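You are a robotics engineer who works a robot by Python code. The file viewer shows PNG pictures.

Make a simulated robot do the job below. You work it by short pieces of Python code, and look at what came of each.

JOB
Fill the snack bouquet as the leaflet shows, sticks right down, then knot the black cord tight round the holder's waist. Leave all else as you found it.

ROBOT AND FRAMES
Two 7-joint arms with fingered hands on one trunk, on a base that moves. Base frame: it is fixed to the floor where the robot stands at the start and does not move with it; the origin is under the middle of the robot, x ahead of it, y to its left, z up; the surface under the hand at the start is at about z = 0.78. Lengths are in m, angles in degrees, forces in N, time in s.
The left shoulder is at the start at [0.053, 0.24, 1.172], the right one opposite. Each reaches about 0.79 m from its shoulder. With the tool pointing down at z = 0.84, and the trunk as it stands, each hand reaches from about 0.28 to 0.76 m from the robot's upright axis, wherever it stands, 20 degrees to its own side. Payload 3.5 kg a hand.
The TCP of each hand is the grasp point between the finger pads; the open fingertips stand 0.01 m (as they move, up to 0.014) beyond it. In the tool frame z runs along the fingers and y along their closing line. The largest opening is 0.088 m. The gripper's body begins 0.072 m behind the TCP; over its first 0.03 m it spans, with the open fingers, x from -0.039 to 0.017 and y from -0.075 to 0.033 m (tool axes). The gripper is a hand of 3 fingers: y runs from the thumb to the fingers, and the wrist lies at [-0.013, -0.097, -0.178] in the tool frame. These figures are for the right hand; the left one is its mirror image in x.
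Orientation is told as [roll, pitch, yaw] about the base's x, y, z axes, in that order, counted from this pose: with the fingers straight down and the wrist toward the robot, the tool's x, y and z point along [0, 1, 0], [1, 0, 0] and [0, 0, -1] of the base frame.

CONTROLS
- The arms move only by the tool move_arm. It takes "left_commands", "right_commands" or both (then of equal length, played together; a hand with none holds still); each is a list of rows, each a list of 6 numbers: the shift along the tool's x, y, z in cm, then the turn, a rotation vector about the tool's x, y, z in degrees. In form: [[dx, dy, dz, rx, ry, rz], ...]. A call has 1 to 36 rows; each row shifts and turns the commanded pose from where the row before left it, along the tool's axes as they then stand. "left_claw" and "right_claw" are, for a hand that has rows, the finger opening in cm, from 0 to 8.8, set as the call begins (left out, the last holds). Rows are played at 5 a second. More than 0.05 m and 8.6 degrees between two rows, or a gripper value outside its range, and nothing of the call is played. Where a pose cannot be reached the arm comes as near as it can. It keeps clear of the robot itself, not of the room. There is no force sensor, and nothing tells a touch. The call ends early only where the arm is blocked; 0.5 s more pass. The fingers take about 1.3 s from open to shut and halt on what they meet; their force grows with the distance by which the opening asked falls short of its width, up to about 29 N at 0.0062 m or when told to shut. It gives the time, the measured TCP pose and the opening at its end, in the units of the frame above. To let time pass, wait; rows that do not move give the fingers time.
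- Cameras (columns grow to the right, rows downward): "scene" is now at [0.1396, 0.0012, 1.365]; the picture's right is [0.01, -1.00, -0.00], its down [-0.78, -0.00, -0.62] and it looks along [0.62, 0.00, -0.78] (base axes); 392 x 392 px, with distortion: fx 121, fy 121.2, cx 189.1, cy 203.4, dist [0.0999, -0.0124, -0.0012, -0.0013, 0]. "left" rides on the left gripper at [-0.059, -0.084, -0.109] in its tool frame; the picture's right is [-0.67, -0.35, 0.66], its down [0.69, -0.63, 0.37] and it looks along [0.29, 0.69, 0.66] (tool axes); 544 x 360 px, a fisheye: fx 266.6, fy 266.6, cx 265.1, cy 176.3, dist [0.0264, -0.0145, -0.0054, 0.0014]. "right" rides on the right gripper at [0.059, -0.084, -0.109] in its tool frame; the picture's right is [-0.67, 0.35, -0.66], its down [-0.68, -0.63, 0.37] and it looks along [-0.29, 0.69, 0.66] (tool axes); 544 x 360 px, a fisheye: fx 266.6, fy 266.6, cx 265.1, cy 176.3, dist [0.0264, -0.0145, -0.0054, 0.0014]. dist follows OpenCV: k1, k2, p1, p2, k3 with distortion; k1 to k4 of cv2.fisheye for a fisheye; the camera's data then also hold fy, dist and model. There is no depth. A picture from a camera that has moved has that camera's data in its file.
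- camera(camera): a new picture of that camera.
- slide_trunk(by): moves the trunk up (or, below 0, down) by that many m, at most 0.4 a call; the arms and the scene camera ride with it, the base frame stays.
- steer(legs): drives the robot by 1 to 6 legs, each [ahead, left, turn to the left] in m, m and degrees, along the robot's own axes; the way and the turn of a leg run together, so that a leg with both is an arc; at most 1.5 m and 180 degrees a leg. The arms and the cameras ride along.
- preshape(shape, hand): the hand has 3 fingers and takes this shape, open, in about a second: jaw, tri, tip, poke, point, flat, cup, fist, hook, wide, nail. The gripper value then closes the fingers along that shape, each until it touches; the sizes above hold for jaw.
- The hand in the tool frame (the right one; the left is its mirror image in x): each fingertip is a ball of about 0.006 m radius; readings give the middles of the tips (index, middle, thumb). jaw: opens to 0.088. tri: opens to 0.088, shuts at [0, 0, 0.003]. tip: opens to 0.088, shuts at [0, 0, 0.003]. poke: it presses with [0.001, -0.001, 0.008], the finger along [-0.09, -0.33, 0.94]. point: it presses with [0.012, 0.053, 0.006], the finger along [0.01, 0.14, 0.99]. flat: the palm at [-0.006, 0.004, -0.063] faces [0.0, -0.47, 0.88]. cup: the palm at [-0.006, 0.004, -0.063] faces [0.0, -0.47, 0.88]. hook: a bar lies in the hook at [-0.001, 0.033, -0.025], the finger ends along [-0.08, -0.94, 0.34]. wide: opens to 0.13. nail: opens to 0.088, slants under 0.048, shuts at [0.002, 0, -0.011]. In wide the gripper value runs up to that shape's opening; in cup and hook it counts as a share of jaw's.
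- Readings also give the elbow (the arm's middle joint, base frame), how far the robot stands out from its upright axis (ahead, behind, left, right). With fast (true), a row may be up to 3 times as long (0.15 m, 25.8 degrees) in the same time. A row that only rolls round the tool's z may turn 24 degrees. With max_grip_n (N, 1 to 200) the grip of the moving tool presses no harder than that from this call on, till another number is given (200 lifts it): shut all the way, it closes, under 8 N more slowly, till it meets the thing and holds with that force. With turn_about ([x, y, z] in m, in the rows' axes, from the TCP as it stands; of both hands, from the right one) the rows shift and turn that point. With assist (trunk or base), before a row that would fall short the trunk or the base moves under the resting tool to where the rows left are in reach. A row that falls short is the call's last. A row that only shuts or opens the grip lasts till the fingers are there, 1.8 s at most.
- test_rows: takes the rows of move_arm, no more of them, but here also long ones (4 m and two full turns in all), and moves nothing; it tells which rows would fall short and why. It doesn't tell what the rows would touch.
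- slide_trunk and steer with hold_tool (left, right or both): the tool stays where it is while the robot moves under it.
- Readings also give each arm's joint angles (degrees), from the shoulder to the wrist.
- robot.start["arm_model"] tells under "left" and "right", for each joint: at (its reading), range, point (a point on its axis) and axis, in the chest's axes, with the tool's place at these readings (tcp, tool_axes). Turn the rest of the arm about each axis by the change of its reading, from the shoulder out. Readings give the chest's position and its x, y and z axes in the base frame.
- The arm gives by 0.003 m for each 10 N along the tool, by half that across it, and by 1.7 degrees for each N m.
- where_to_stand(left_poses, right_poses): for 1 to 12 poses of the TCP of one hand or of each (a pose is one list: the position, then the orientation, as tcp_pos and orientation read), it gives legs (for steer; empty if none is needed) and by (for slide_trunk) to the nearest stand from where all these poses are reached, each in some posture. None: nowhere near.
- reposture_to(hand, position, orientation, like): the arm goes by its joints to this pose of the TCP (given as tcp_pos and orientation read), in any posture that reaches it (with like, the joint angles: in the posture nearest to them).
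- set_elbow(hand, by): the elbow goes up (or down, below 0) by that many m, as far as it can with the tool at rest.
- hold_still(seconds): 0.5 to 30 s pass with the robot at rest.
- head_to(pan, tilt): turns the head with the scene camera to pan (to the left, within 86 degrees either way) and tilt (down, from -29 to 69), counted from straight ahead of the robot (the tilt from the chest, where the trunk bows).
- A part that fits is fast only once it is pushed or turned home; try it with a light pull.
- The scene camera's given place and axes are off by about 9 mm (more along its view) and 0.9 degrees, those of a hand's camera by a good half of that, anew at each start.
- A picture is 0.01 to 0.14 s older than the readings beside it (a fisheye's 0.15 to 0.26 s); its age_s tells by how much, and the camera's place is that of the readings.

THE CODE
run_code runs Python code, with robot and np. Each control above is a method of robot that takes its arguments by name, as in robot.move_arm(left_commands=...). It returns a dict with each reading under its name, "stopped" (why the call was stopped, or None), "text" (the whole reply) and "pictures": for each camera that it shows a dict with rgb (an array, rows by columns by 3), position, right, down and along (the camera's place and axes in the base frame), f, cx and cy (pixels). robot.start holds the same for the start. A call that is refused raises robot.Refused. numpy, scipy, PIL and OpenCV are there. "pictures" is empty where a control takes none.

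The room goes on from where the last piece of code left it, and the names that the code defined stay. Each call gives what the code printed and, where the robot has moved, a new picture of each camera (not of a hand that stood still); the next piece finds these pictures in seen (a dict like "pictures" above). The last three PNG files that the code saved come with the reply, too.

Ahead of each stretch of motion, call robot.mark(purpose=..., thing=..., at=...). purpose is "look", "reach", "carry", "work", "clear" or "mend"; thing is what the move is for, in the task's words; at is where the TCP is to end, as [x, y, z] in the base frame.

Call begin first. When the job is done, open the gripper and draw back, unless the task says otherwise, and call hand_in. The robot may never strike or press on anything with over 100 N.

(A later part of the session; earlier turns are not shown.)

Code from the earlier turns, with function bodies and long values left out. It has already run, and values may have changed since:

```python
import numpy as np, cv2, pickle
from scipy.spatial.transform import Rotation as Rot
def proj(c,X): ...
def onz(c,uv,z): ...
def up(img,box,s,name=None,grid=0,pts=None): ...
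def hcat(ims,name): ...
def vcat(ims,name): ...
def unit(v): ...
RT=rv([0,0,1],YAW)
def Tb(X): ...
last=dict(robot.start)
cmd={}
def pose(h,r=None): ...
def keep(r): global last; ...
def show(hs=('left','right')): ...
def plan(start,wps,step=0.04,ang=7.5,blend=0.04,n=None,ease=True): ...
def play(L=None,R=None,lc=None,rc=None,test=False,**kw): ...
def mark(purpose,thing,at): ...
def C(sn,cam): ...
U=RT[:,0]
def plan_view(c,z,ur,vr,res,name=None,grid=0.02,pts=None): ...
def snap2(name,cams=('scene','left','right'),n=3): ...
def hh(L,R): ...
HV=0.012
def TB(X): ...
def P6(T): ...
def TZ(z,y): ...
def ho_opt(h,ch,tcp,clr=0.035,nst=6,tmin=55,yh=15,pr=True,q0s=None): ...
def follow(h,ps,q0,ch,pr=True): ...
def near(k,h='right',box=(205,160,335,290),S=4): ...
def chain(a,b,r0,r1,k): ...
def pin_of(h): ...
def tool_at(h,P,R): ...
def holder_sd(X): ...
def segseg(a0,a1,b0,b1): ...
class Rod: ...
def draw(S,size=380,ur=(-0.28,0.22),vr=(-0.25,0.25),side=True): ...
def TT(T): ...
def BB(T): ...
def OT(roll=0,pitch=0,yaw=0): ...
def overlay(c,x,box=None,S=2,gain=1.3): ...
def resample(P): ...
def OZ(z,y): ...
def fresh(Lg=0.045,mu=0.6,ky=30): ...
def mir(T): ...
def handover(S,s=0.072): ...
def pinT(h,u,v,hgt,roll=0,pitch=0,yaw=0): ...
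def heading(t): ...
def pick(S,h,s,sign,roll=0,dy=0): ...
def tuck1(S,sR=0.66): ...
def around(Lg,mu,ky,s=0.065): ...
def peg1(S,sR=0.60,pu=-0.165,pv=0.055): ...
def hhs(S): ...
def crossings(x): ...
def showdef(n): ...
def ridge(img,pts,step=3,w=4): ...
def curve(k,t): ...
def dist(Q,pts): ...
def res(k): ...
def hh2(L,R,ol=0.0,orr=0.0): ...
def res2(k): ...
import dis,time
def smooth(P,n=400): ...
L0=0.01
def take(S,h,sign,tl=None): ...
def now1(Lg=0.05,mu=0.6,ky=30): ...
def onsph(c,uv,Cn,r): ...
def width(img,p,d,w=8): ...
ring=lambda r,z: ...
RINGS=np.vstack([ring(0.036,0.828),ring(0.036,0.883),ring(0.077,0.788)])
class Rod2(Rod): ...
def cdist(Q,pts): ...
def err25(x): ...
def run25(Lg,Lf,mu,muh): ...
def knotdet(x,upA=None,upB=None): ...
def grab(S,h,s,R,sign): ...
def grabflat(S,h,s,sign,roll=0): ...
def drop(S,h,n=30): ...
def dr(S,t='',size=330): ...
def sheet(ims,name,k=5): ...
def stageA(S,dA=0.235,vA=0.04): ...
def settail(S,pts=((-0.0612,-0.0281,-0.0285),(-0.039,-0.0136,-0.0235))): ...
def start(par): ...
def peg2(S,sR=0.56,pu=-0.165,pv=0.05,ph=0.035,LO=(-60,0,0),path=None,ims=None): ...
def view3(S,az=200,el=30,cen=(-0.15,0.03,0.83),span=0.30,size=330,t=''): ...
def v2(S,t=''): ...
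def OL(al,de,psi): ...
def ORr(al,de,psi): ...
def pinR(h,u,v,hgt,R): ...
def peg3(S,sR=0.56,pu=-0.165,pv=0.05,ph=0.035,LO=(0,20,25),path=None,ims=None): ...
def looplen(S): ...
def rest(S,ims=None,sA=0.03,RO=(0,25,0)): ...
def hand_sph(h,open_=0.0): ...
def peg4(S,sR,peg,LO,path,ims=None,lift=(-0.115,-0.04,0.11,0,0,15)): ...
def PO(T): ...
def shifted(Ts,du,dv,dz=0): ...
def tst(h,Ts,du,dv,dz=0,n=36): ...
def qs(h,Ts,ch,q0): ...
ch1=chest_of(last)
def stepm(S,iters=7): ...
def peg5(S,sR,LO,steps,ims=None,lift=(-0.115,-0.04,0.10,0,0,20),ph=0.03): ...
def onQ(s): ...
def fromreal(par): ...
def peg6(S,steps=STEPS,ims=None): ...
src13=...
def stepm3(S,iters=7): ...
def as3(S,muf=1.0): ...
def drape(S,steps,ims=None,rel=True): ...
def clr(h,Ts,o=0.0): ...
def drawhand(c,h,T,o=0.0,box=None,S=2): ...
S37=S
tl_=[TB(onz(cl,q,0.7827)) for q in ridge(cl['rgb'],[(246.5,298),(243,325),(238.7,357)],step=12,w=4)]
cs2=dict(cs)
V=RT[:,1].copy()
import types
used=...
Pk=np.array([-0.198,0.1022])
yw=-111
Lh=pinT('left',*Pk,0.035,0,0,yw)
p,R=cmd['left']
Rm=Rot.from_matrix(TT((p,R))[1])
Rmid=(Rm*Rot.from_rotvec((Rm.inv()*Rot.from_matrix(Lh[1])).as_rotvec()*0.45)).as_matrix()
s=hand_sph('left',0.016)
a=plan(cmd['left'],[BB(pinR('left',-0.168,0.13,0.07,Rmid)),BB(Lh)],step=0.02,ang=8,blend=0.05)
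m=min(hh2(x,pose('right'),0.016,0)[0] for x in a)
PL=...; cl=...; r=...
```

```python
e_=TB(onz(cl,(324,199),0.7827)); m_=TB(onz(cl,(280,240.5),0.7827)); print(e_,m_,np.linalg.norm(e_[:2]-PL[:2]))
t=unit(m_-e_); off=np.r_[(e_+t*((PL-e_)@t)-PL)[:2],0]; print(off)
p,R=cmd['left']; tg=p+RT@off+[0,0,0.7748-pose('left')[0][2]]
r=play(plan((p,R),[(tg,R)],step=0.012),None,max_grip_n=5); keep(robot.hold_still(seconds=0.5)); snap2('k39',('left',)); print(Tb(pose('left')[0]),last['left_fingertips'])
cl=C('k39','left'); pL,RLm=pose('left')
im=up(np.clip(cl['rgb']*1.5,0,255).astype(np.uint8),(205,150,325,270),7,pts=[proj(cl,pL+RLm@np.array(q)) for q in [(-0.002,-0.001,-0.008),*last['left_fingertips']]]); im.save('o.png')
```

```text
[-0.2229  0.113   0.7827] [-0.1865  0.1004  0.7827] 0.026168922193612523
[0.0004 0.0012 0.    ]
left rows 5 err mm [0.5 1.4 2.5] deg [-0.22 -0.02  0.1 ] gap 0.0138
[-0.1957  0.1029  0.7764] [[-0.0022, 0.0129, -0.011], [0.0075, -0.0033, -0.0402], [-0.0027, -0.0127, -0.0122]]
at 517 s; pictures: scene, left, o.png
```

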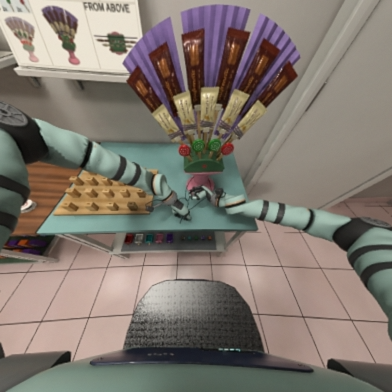

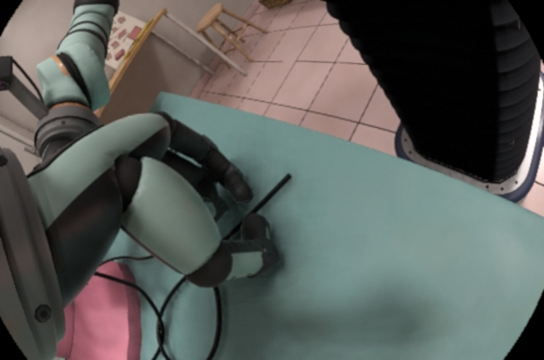

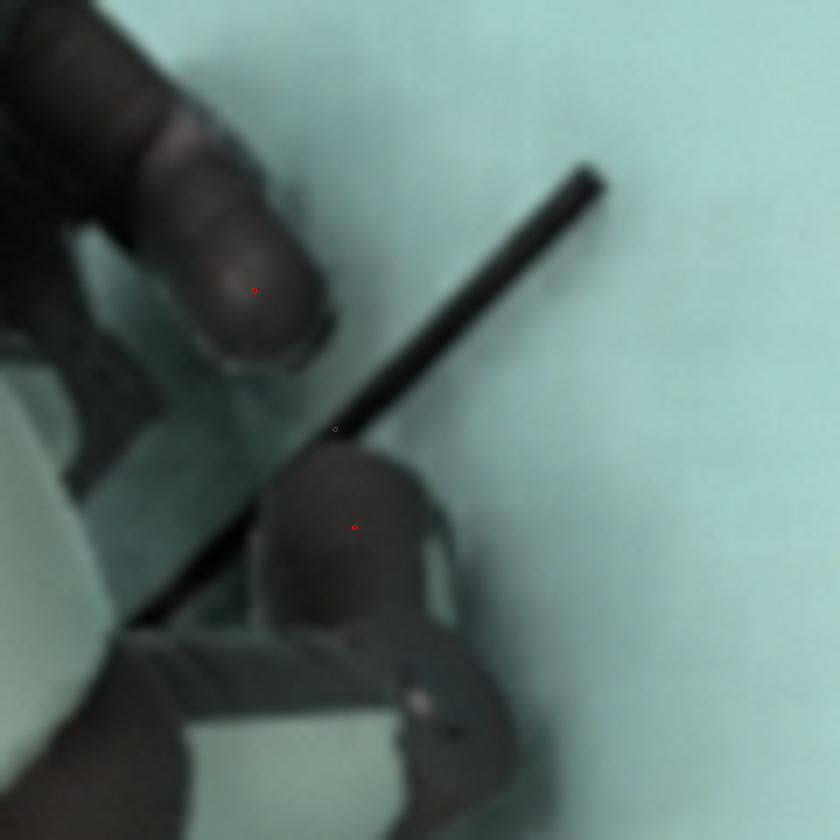

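```python
p,R=cmd['left']; t1=(p+[0,0,-0.0018],R)
r=play([t1]*5,None,lc=0,max_grip_n=5); keep(robot.hold_still(seconds=0.5)); print(Tb(pose('left')[0]),last['left_fingertips'])
mark('work','black cord',t1[0]+[0,0,0.028])
r=play([(t1[0]+[0,0,z],R) for z in(0.004,0.012,0.02,0.028)],None,max_grip_n=5)
keep(robot.hold_still(seconds=0.5)); snap2('k40'); print(Tb(pose('left')[0]),last['left_fingertips'])
cl=C('k40','left'); cr=C('k40','right')
up(np.clip(cl['rgb']*1.4,0,255).astype(np.uint8),(60,120,380,360),3.4,'l.png'); up(np.clip(cr['rgb']*1.4,0,255).astype(np.uint8),(100,120,440,360),3.2,'r.png')
```

```text
left rows 5 err mm [0.4 1.2 3.9] deg [-0.22 -0.02  0.1 ] gap 0.0001
[-0.1957  0.1029  0.7762] [[-0.0026, 0.0035, -0.0111], [0.0071, -0.0031, -0.0464], [-0.0022, -0.0067, -0.0123]]
left rows 4 err mm [-0.3  0.1 -0.4] deg [-0.13 -0.06  0.1 ] gap 0.0001
[-0.1962  0.1019  0.7999] [[-0.0026, 0.0035, -0.0111], [0.0071, -0.0021, -0.0485], [-0.0022, -0.0067, -0.0123]]
at 521 s; pictures: scene, left, l.png, r.png
```

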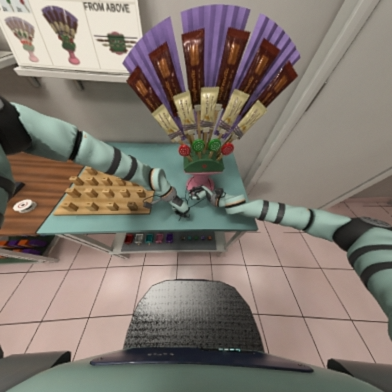

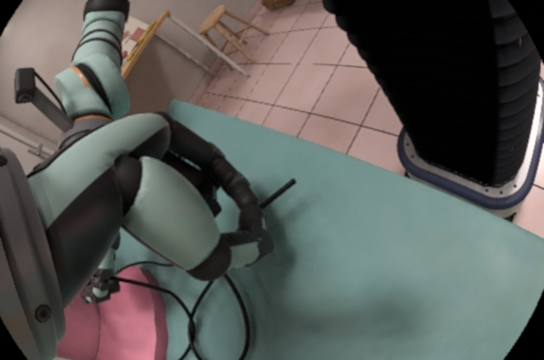

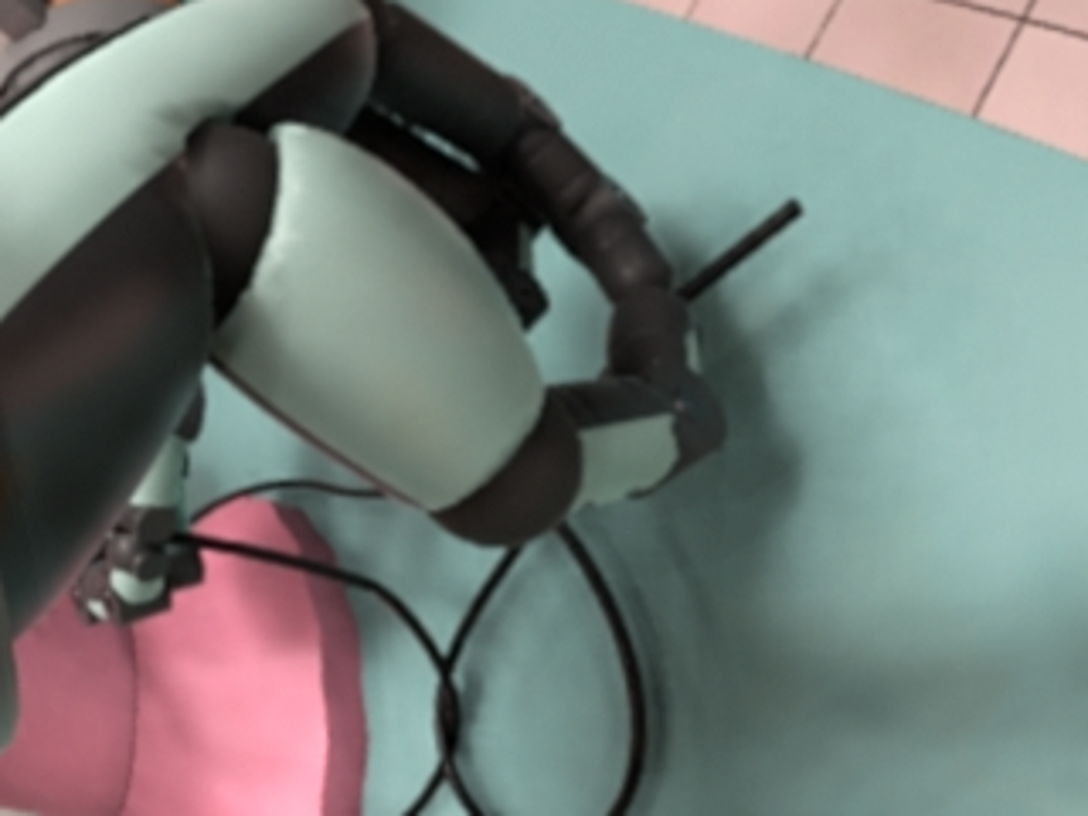

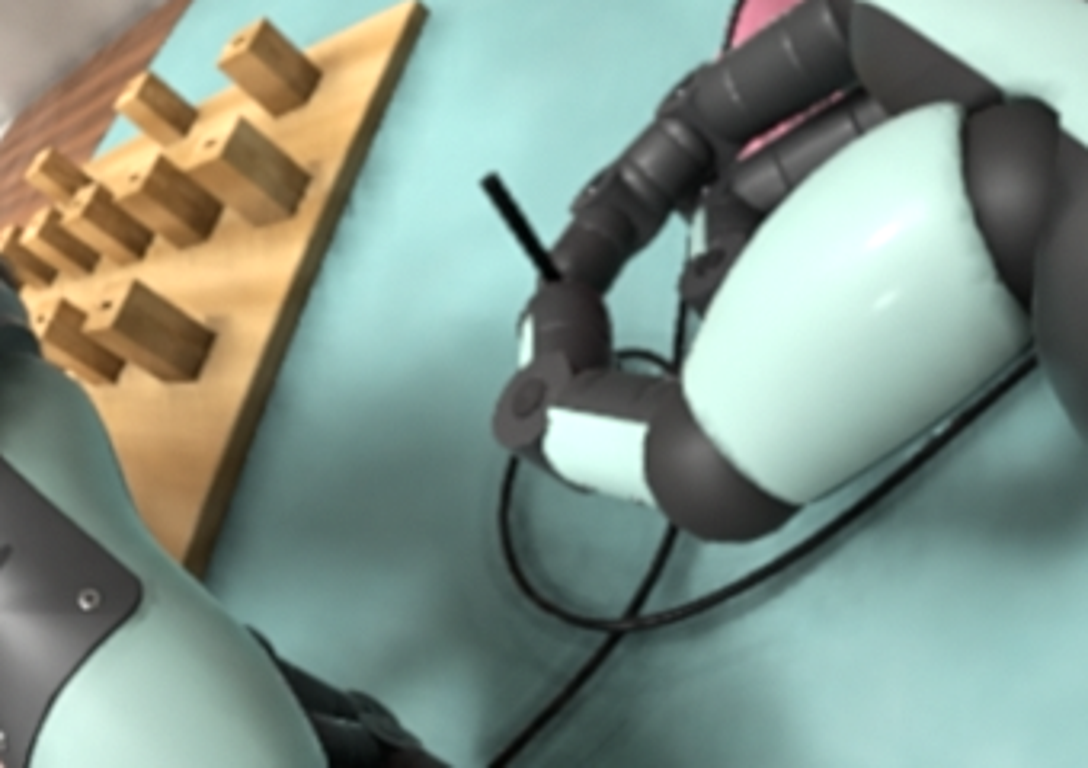

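```python
src4=src13.replace("class Rod3(Rod):","class Rod4(Rod):").replace("ks=1e4; kc=1e3; kg=1e4","ks=4e4; kc=4e3; kg=4e4").replace("iters=7","iters=9"); exec(src4)
def as4(S):
    S=S.copy(); S.__class__=Rod4; S.watch=None; S.prev=dict(S.hands); return S
S=as4(S37); S.hands['right']=TT(pose('right')); S.settle(10)
# bring the model's free end to the real pinch
P,t=S.at(0.832); yw0=np.degrees(np.arctan2(t[0],-t[1])); print(P,yw0); S.hands['left']=tool_at('left',P,OT(0,0,yw0)); S.take('left',-1); S.move(L=[TT(pose('left'))],ds=0.002); S40=S
print(S.grip,knotdet(S.x))
hcat([overlay(cl,S.x,(60,120,380,360),2.5),overlay(cr,S.x,(100,120,440,360),2.5)],'l.png')
def loopinfo(S):
    x=S.x; D=np.linalg.norm(x[:,None]-x,axis=2); i,j=np.nonzero(np.triu(D<0.0075,14))
    r=np.hypot(x[:,0],x[:,1]-HV); k=np.nonzero((x[:,0]>0.02)&(r<0.07))[0]; T=(np.linalg.norm(np.diff(x,axis=0),axis=1)-L0)*4e4
    return 'loop %.2f zb %.3f T %.1f %.1f'%((i+j)[0]*0 + (j-i).mean()*L0 if len(i) else 0,x[k,2].mean() if len(k) else 0,T[6:10].mean(),T[-12:-8].mean())
def pull(S,steps,ims):
    S=S.copy()
    for l,r in steps:
        S.move(L=[pinT('left',*l)],R=[pinR('right',*r[:3],r[3]) if len(r)==4 else pinT('right',*r)],ds=0.002,da=3,settle=8); ims.append(vcat([dr(S,'det%d '%knotdet(S.x)+loopinfo(S)),view3(S,190,25,cen=(-0.08,0.012,0.84))],None))
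    return S
RQ=lambda al,de,psi:ORr(al,de,psi)
STP=[((-0.18,0.17,0.035,0,0,-100),(-0.125,0.03,0.07,RQ(-10,20,0))),((-0.14,0.22,0.07,0,0,-90),(-0.125,-0.03,0.085,RQ(-10,35,-20))),((-0.11,0.26,0.09,0,0,-85),(-0.11,-0.10,0.095,RQ(-5,50,-45))),((-0.085,0.29,0.095,0,0,-80),(-0.09,-0.17,0.095,RQ(0,60,-60))),((-0.06,0.29,0.095,0,0,-80),(-0.06,-0.23,0.095,RQ(0,70,-70))),((-0.05,0.29,0.075,0,0,-80),(-0.05,-0.262,0.075,RQ(0,70,-70)))]
ims=[]; t0=time.time(); S=pull(S40,STP,ims); sheet(ims,'o.png',6); print(time.time()-t0)
```

```text
[-0.2037  0.1184  0.7826] -119.34216817198993
{'right': (np.float64(0.027), array([-0.96,  0.  ,  0.28])), 'left': (np.float64(0.8320000000000001), array([-1.,  0.,  0.]))} 3
10.841853857040405
at 521 s; pictures: l.png, o.png
```

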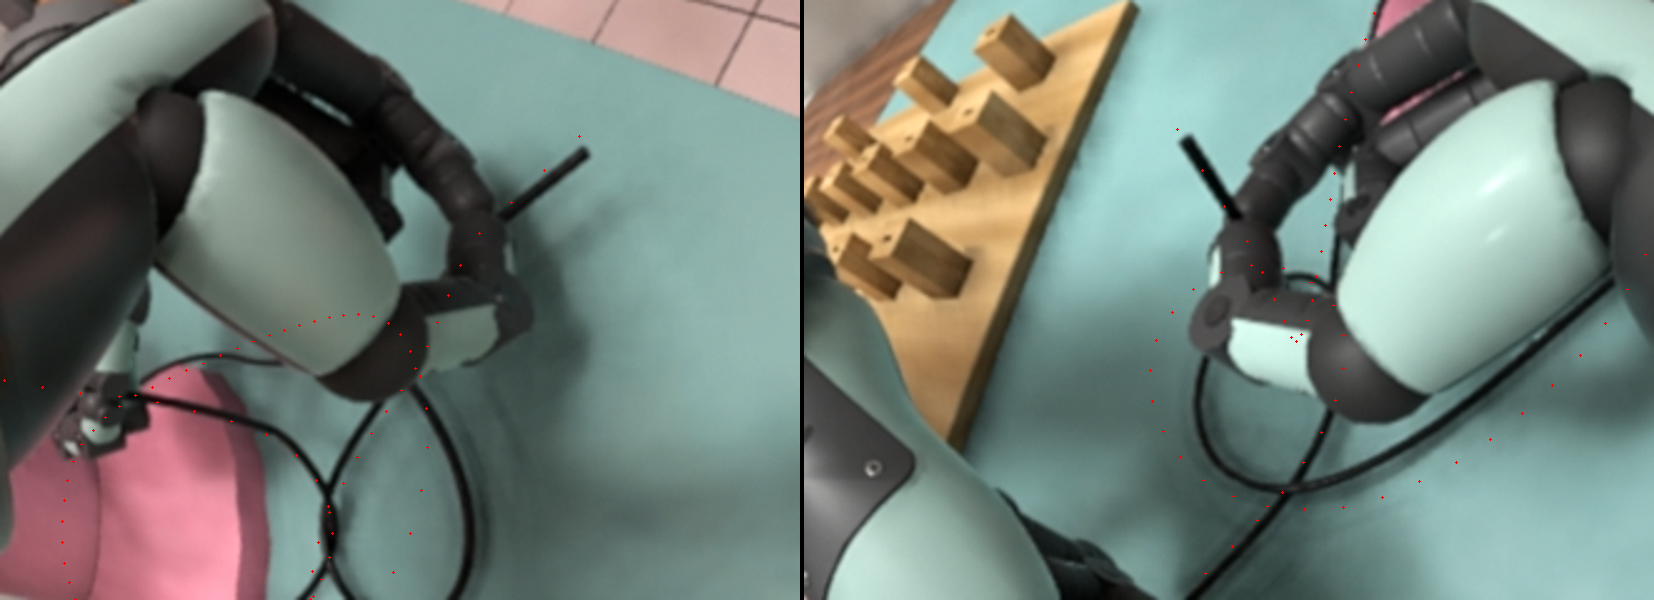

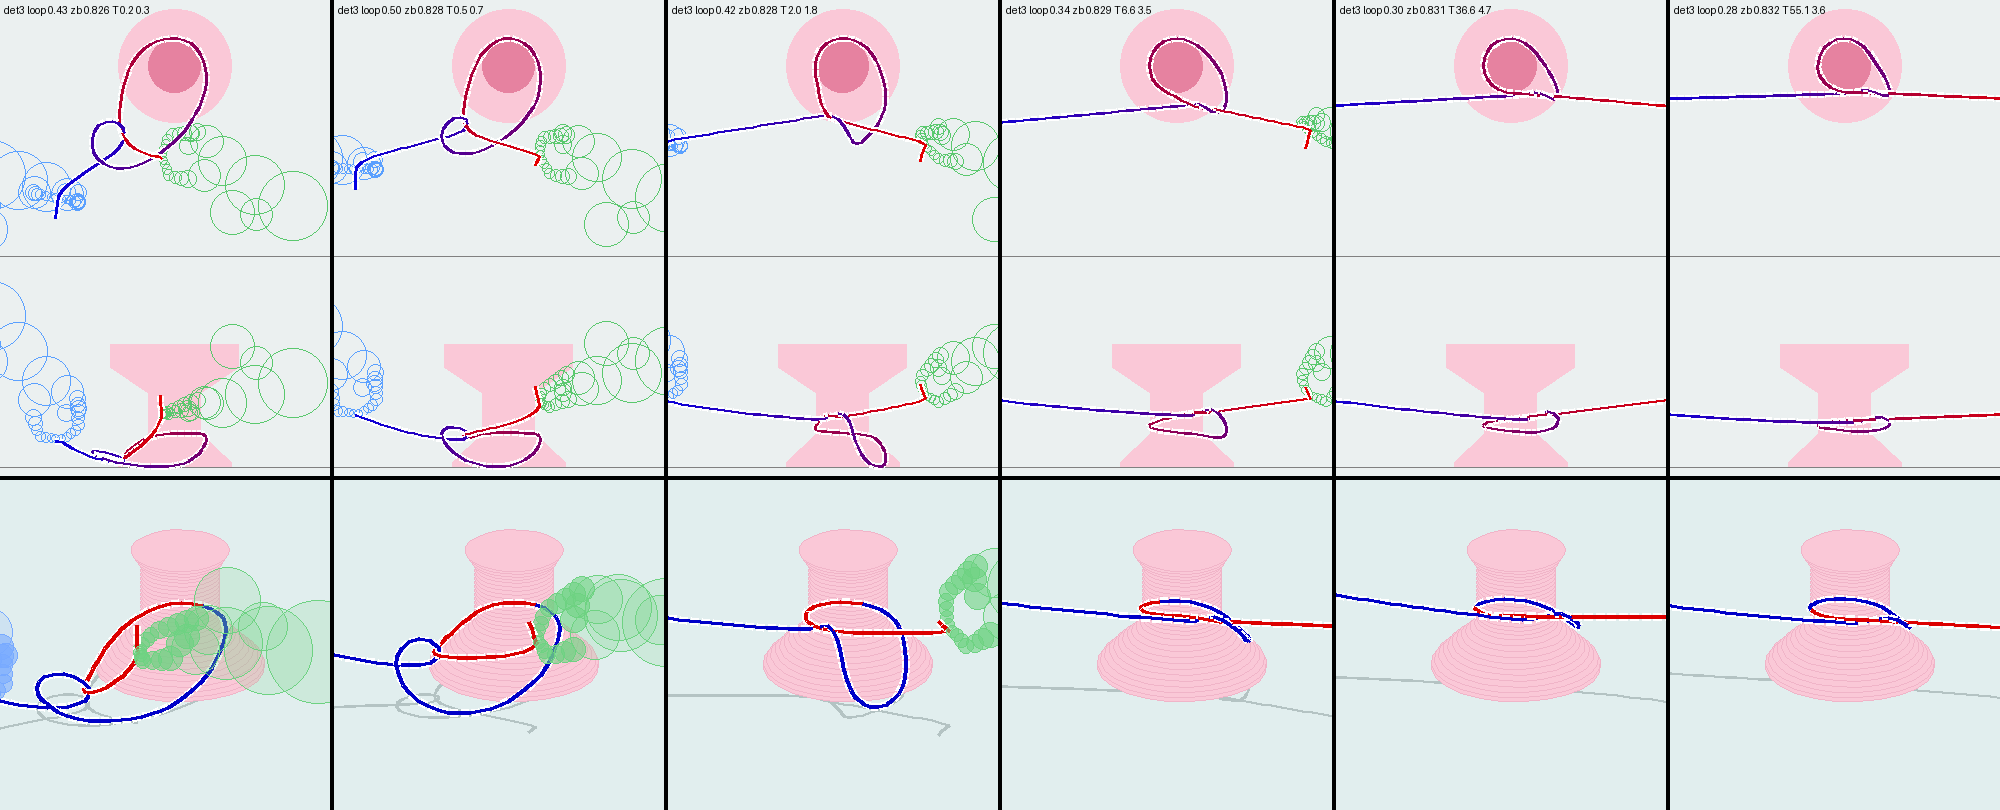

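```python
STP=[((-0.18,0.17,0.035,0,0,-100),(-0.135,0.03,0.068,RQ(-10,20,0))),((-0.15,0.22,0.06,0,0,-90),(-0.16,-0.04,0.07,RQ(-8,35,-25))),((-0.12,0.27,0.075,0,0,-82),(-0.15,-0.115,0.07,RQ(-5,52,-50))),((-0.085,0.33,0.085,0,0,-75),(-0.095,-0.15,0.065,RQ(0,62,-68))),((-0.055,0.37,0.085,0,0,-70),(-0.05,-0.162,0.058,RQ(0,65,-75))),((-0.045,0.392,0.085,0,0,-70),(-0.042,-0.162,0.058,RQ(0,65,-75)))]
ims=[]; S=pull(S40,STP,ims); sheet(ims,'o.png',6); S41=S
LS=[pinT('left',*l) for l,r in STP]; RS=[pinR('right',*r) for l,r in STP]
a=plan(cmd['left'],[BB(T) for T in LS],n=30,blend=0.03); b=plan(cmd['right'],[BB(T) for T in RS],n=30,blend=0.03)
print(clr('left',[TT(T) for T in a]),clr('right',[TT(T) for T in b]),min(hh2(x,y)[0] for x,y in zip(a,b)))
x=follow('left',a,np.array(last['left_joint angles']),ch1); y=follow('right',b,np.array(last['right_joint angles']),ch1)
r=play(a,b,test=True)
```

```text
(0.0211, 14, 'rack', 10) (0.0373, 0, 'foot', 7) 0.0391
left min clr (0.01, 10, 'table', 0.0001, 20) max err 0.0002 min margin 12 q end [ 108.   66. -133.   67.  -17.   58.   68.]
right min clr (0.03, 5, 'foot', 0.0002, 25) max err 0.0002 min margin 25 q end [ 69.  59. -68.  62. -46.  68.  75.]
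TEST 30 every row is in reach
left fingertips at the last pose, as now bent (base frame): [[0.568, 0.095, 0.871], [0.574, 0.104, 0.908], [0.564, 0.105, 0.872]]
right fingertips at the last pose, as now bent (base frame): [[0.631, -0.449, 0.844], [0.643, -0.47, 0.875], [0.631, -0.459, 0.84]]
at 521 s; pictures: scene, o.png
```

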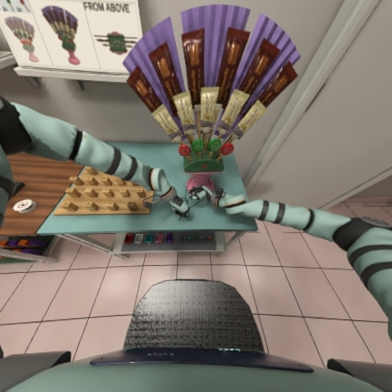

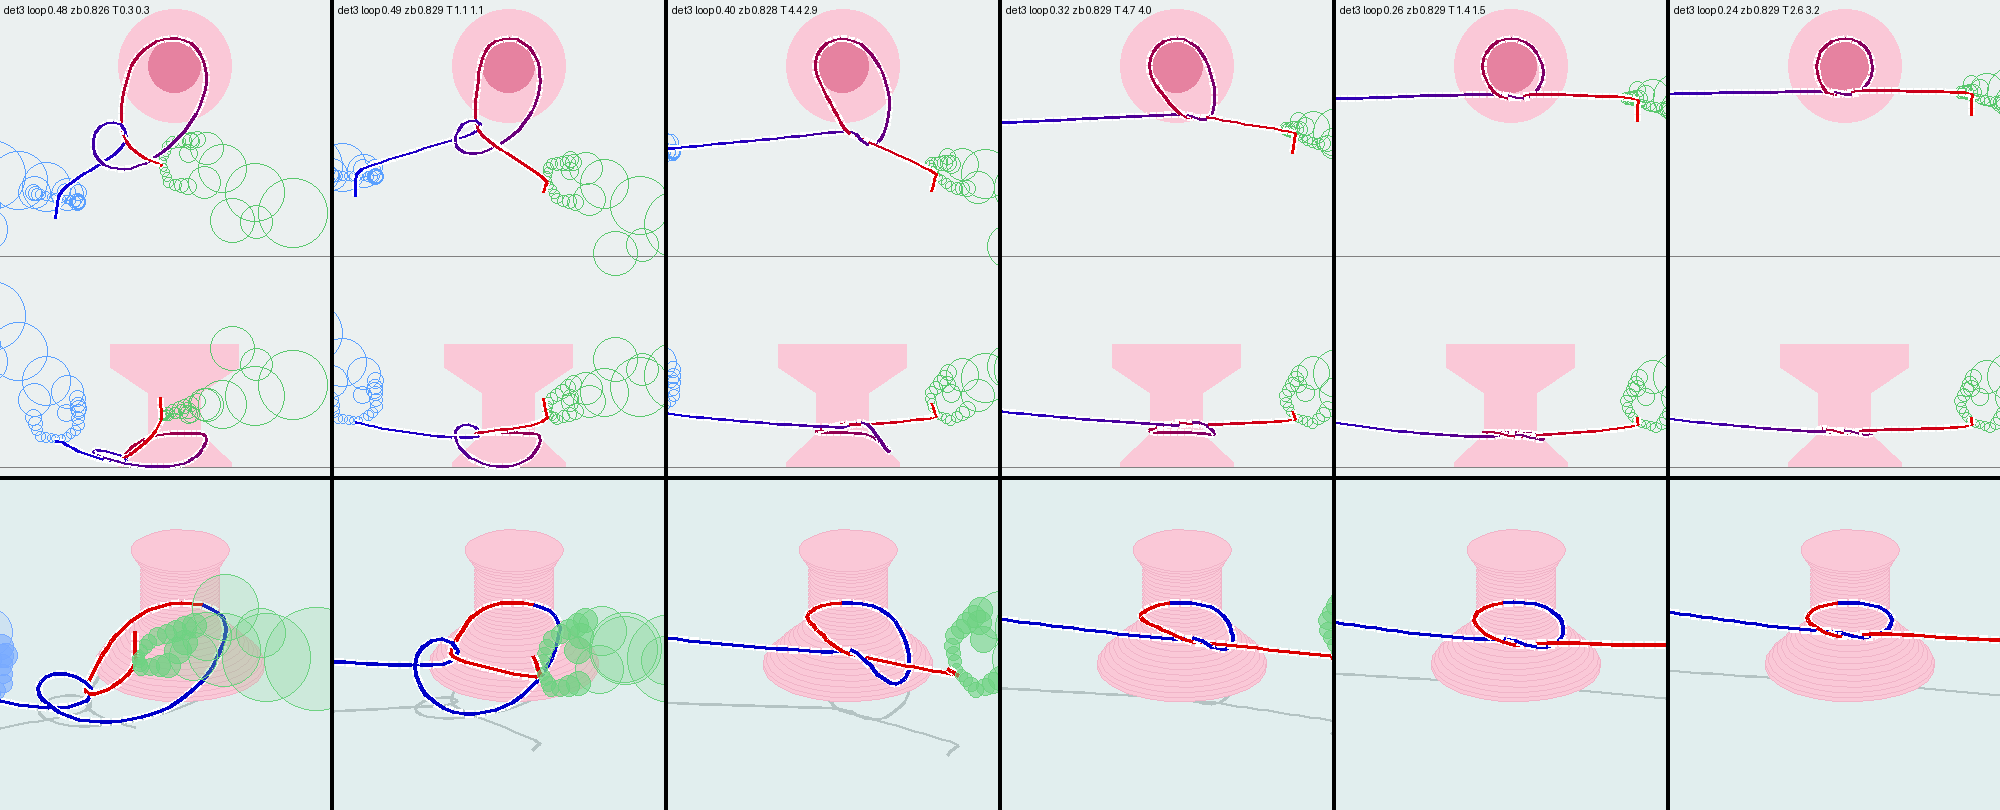

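```python
LS[2]=pinT('left',-0.122,0.262,0.08,0,0,-82); RS[2]=pinR('right',-0.152,-0.105,0.07,RQ(-5,50,-47))
a=plan(cmd['left'],[BB(T) for T in LS[:3]],n=17,blend=0.03); b=plan(cmd['right'],[BB(T) for T in RS[:3]],n=17,blend=0.03)
print(max(np.degrees(Rot.from_matrix(x[1].T@y[1]).magnitude()) for x,y in zip(b[:-1],b[1:])))
S=S40.copy()
for x,y in zip(a,b): S.move(L=[TT(x)],R=[TT(y)],ds=0.002,da=3,settle=1)
print(knotdet(S.x),loopinfo(S)); S42=S
mark('work','black cord',a[-1][0])
r=play(a,b,max_grip_n=5); keep(robot.hold_still(seconds=0.5)); snap2('k41'); show()
cl=C('k41','left'); cr=C('k41','right'); cs=C('k41','scene')
overlay(cl,RINGS,None,2).save('l.png'); overlay(cr,RINGS,None,2).save('r.png'); up(np.clip(cs['rgb']*1.3,0,255).astype(np.uint8),(130,150,260,240),8,'o.png')
```

```text
4.520343355145212
3 loop 0.42 zb 0.828 T 4.2 2.9
left rows 17 err mm [-1.  -0.4  1.6] deg [ 0.11 -0.09  0.1 ] gap 0.0001
right rows 17 err mm [-0.2 -1.8 -1.4] deg [-0.22  0.12 -0.24] gap 0.0001
left uvz [-0.1207  0.2607  0.8567] rpy(table) [  0.1   0.1 -81.9] gap 0.0001 q [117.5, 67.2, -132.2, 98.3, -23.2, 37.1, 82.8] elb [-0.32  0.47  1.22]
right uvz [-0.1504 -0.1018  0.8446] rpy(table) [ 29.8 -27.9  44.3] gap 0.0001 q [52.1, 75.0, -63.3, 105.3, -22.5, 27.6, 101.8] elb [-0.4  -0.44  1.04]
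t 525.1 stopped None
at 525 s; pictures: scene, right, left, l.png, r.png, o.png
```

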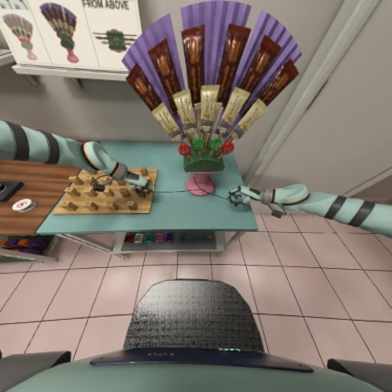

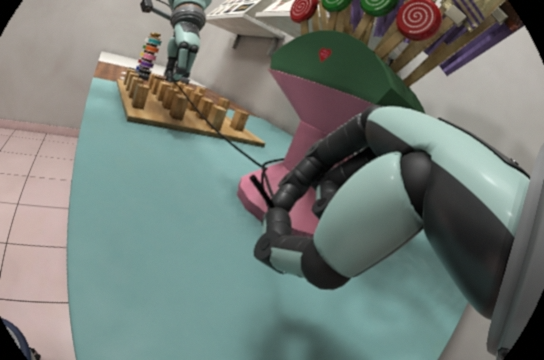

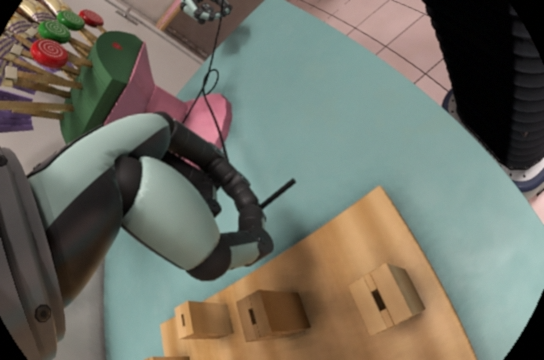

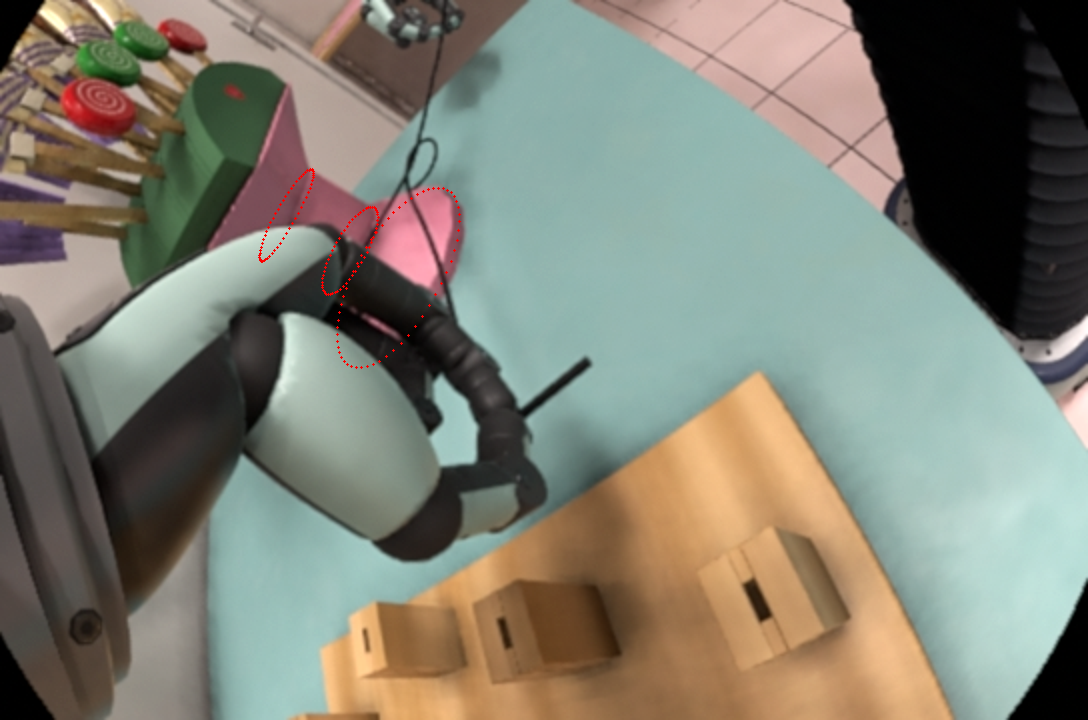

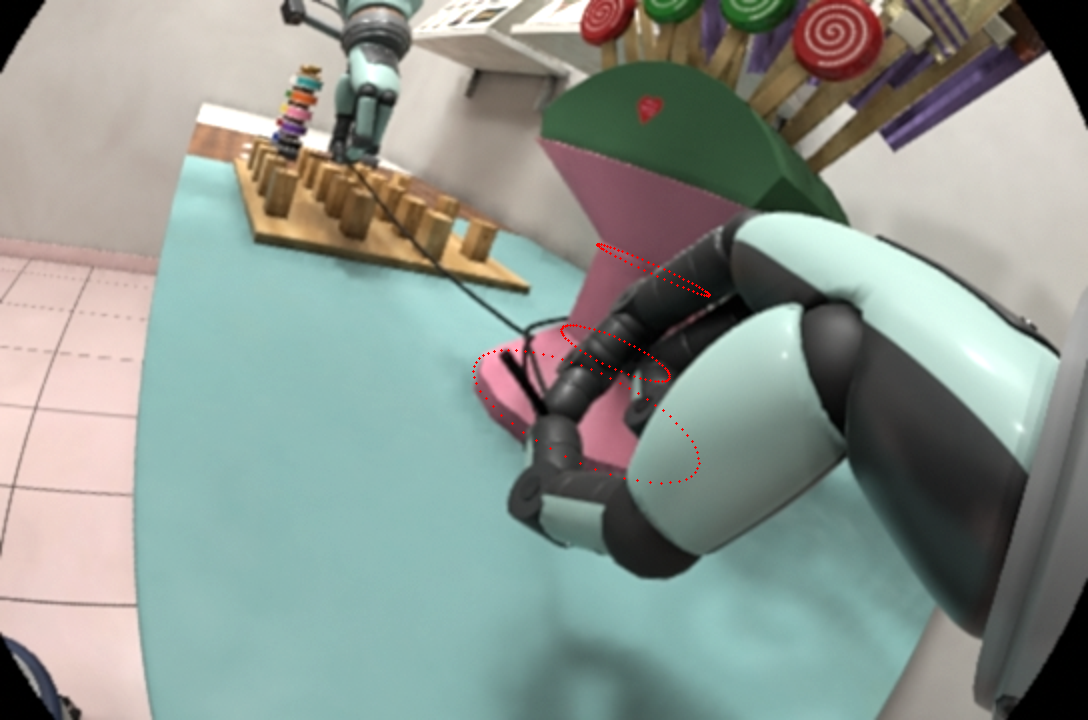

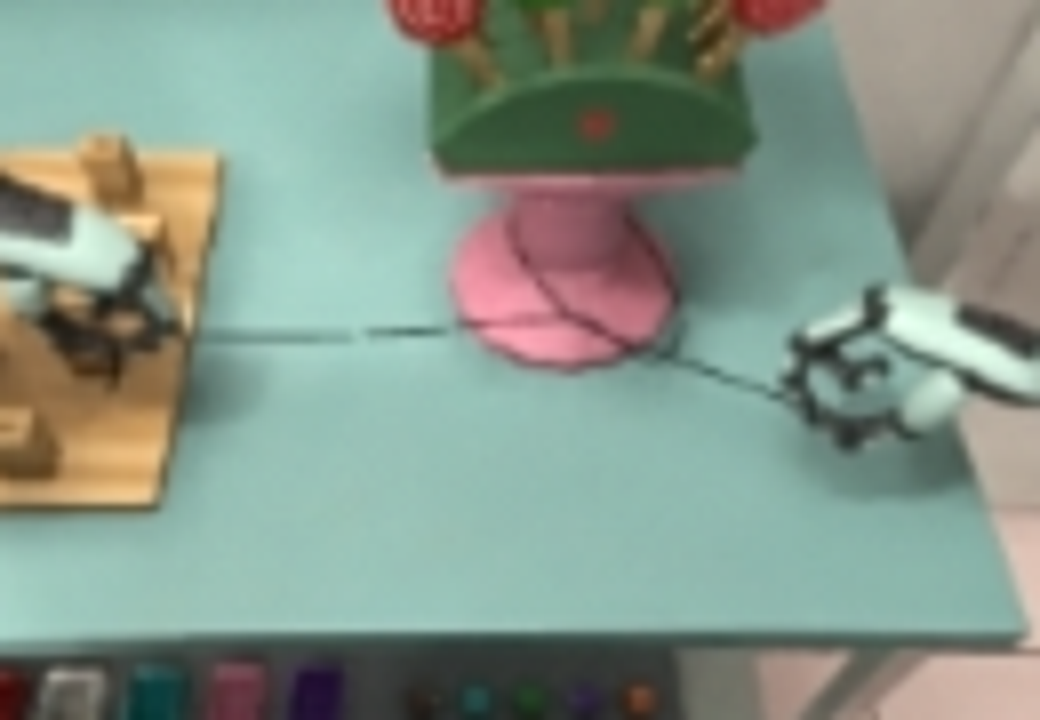

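```python
cs2=dict(cs); cs2['position']=np.array(cs['position'])+RT@np.array([-0.001,0.011,0])
hcat([overlay(cl,S42.x,(150,0,280,180),5),overlay(cr,S42.x,(160,70,330,240),5)],'l.png'); overlay(cs2,S42.x,(150,160,250,220),10).save('r.png')
LS=[pinT('left',-0.088,0.325,0.085,0,0,-75),pinT('left',-0.055,0.365,0.085,0,0,-70)]; RS=[pinR('right',-0.10,-0.145,0.065,RQ(0,60,-65)),pinR('right',-0.05,-0.158,0.058,RQ(0,63,-72))]
a=plan(cmd['left'],[BB(T) for T in LS],n=12,blend=0.03); b=plan(cmd['right'],[BB(T) for T in RS],n=12,blend=0.03)
S=S42.copy()
for x,y in zip(a,b): S.move(L=[TT(x)],R=[TT(y)],ds=0.002,da=3,settle=1); print(loopinfo(S),end=' | ')
S43=S; print(knotdet(S.x)); print(clr('left',[TT(T) for T in a]),clr('right',[TT(T) for T in b]))
r=play(a,b,test=True)
```

```text
loop 0.41 zb 0.828 T 4.5 3.4 | loop 0.40 zb 0.828 T 4.6 3.7 | loop 0.39 zb 0.828 T 5.3 4.4 | loop 0.38 zb 0.829 T 6.1 5.3 | loop 0.36 zb 0.829 T 6.4 5.6 | loop 0.35 zb 0.829 T 6.8 6.0 | loop 0.33 zb 0.829 T 5.8 5.2 | loop 0.32 zb 0.829 T 5.2 4.8 | loop 0.30 zb 0.829 T 3.1 3.0 | loop 0.29 zb 0.829 T 2.1 2.1 | loop 0.28 zb 0.829 T 1.5 1.5 | loop 0.27 zb 0.829 T 1.3 1.4 | 3
(0.0312, 0, 'rack', 8) (0.0472, 11, 'table', 10)
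TEST 12 every row is in reach
left fingertips at the last pose, as now bent (base frame): [[0.561, 0.067, 0.871], [0.567, 0.077, 0.908], [0.557, 0.077, 0.872]]
right fingertips at the last pose, as now bent (base frame): [[0.623, -0.446, 0.844], [0.635, -0.469, 0.875], [0.623, -0.456, 0.84]]
at 525 s; pictures: scene, l.png, r.png
```

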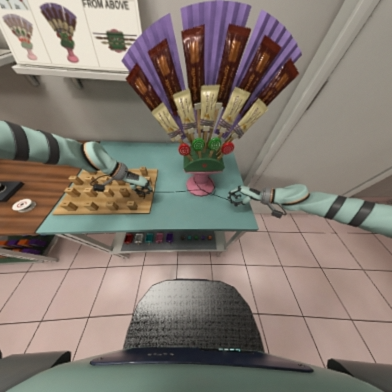

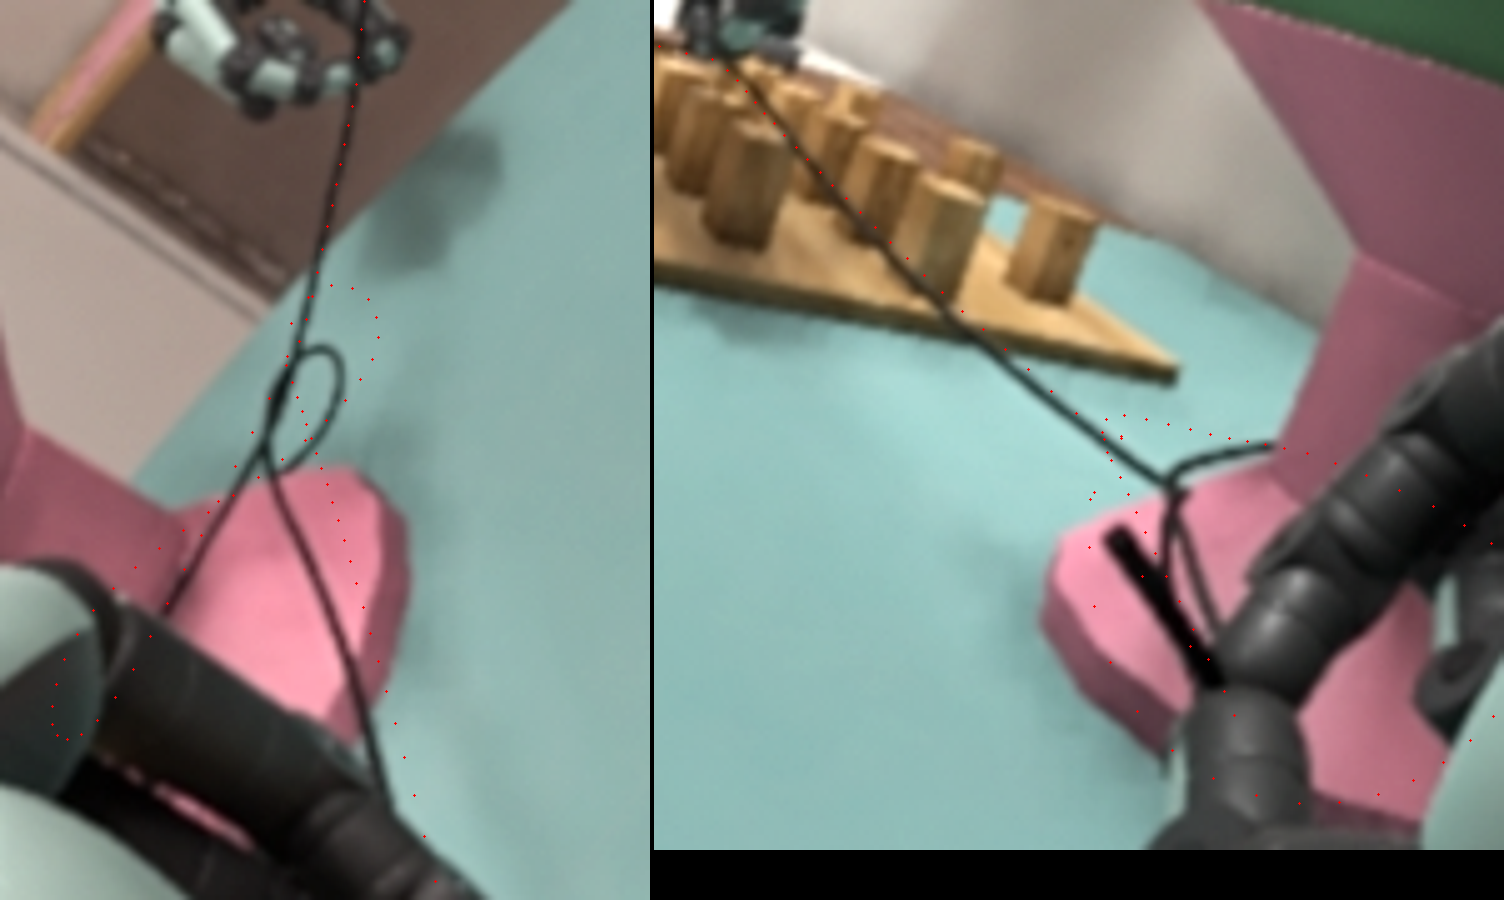

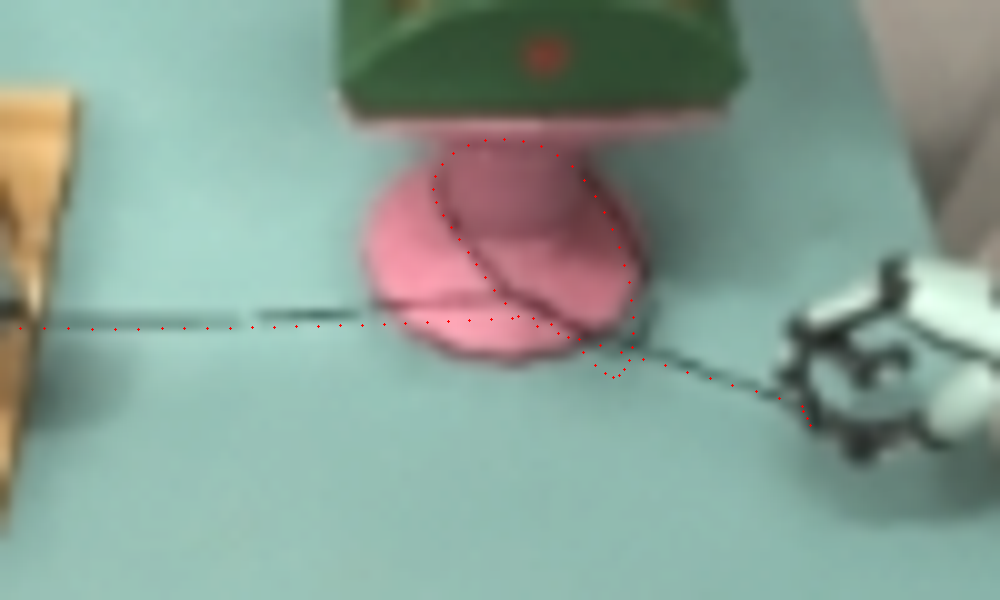

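```python
LS=[pinT('left',-0.088,0.315,0.085,0,0,-75),pinT('left',-0.058,0.35,0.085,0,0,-70)]; RS=[pinR('right',-0.10,-0.14,0.065,RQ(0,60,-65)),pinR('right',-0.055,-0.154,0.058,RQ(0,63,-72))]
a=plan(cmd['left'],[BB(T) for T in LS],n=12,blend=0.03); b=plan(cmd['right'],[BB(T) for T in RS],n=12,blend=0.03)
mark('work','black cord',a[-1][0])
r=play(a,b,max_grip_n=5); keep(robot.hold_still(seconds=0.5)); snap2('k42'); show()
cl=C('k42','left'); cr=C('k42','right'); cs=C('k42','scene')
overlay(cl,RINGS,None,2).save('l.png'); overlay(cr,RINGS,None,2).save('r.png'); up(np.clip(cs['rgb']*1.3,0,255).astype(np.uint8),(115,145,265,225),8,'o.png')
```

```text
left rows 12 err mm [1.1 0.7 1. ] deg [-0.06 -0.13  0.2 ] gap 0.0001
right rows 12 err mm [ 1.  -2.4  0.6] deg [-0.03  0.16  0.2 ] gap 0.0001
left uvz [-0.0547  0.3505  0.8604] rpy(table) [  0.1  -0.1 -69.8] gap 0.0001 q [108.2, 70.0, -125.4, 79.1, -26.9, 48.9, 81.8] elb [-0.33  0.49  1.19]
right uvz [-0.0517 -0.1525  0.8343] rpy(table) [  9.1 -25.5  70. ] gap 0.0001 q [67.4, 62.4, -69.3, 70.0, -41.2, 61.5, 79.3] elb [-0.34 -0.39  1.05]
t 528.6 stopped None
at 529 s; pictures: scene, right, left, l.png, r.png, o.png
```

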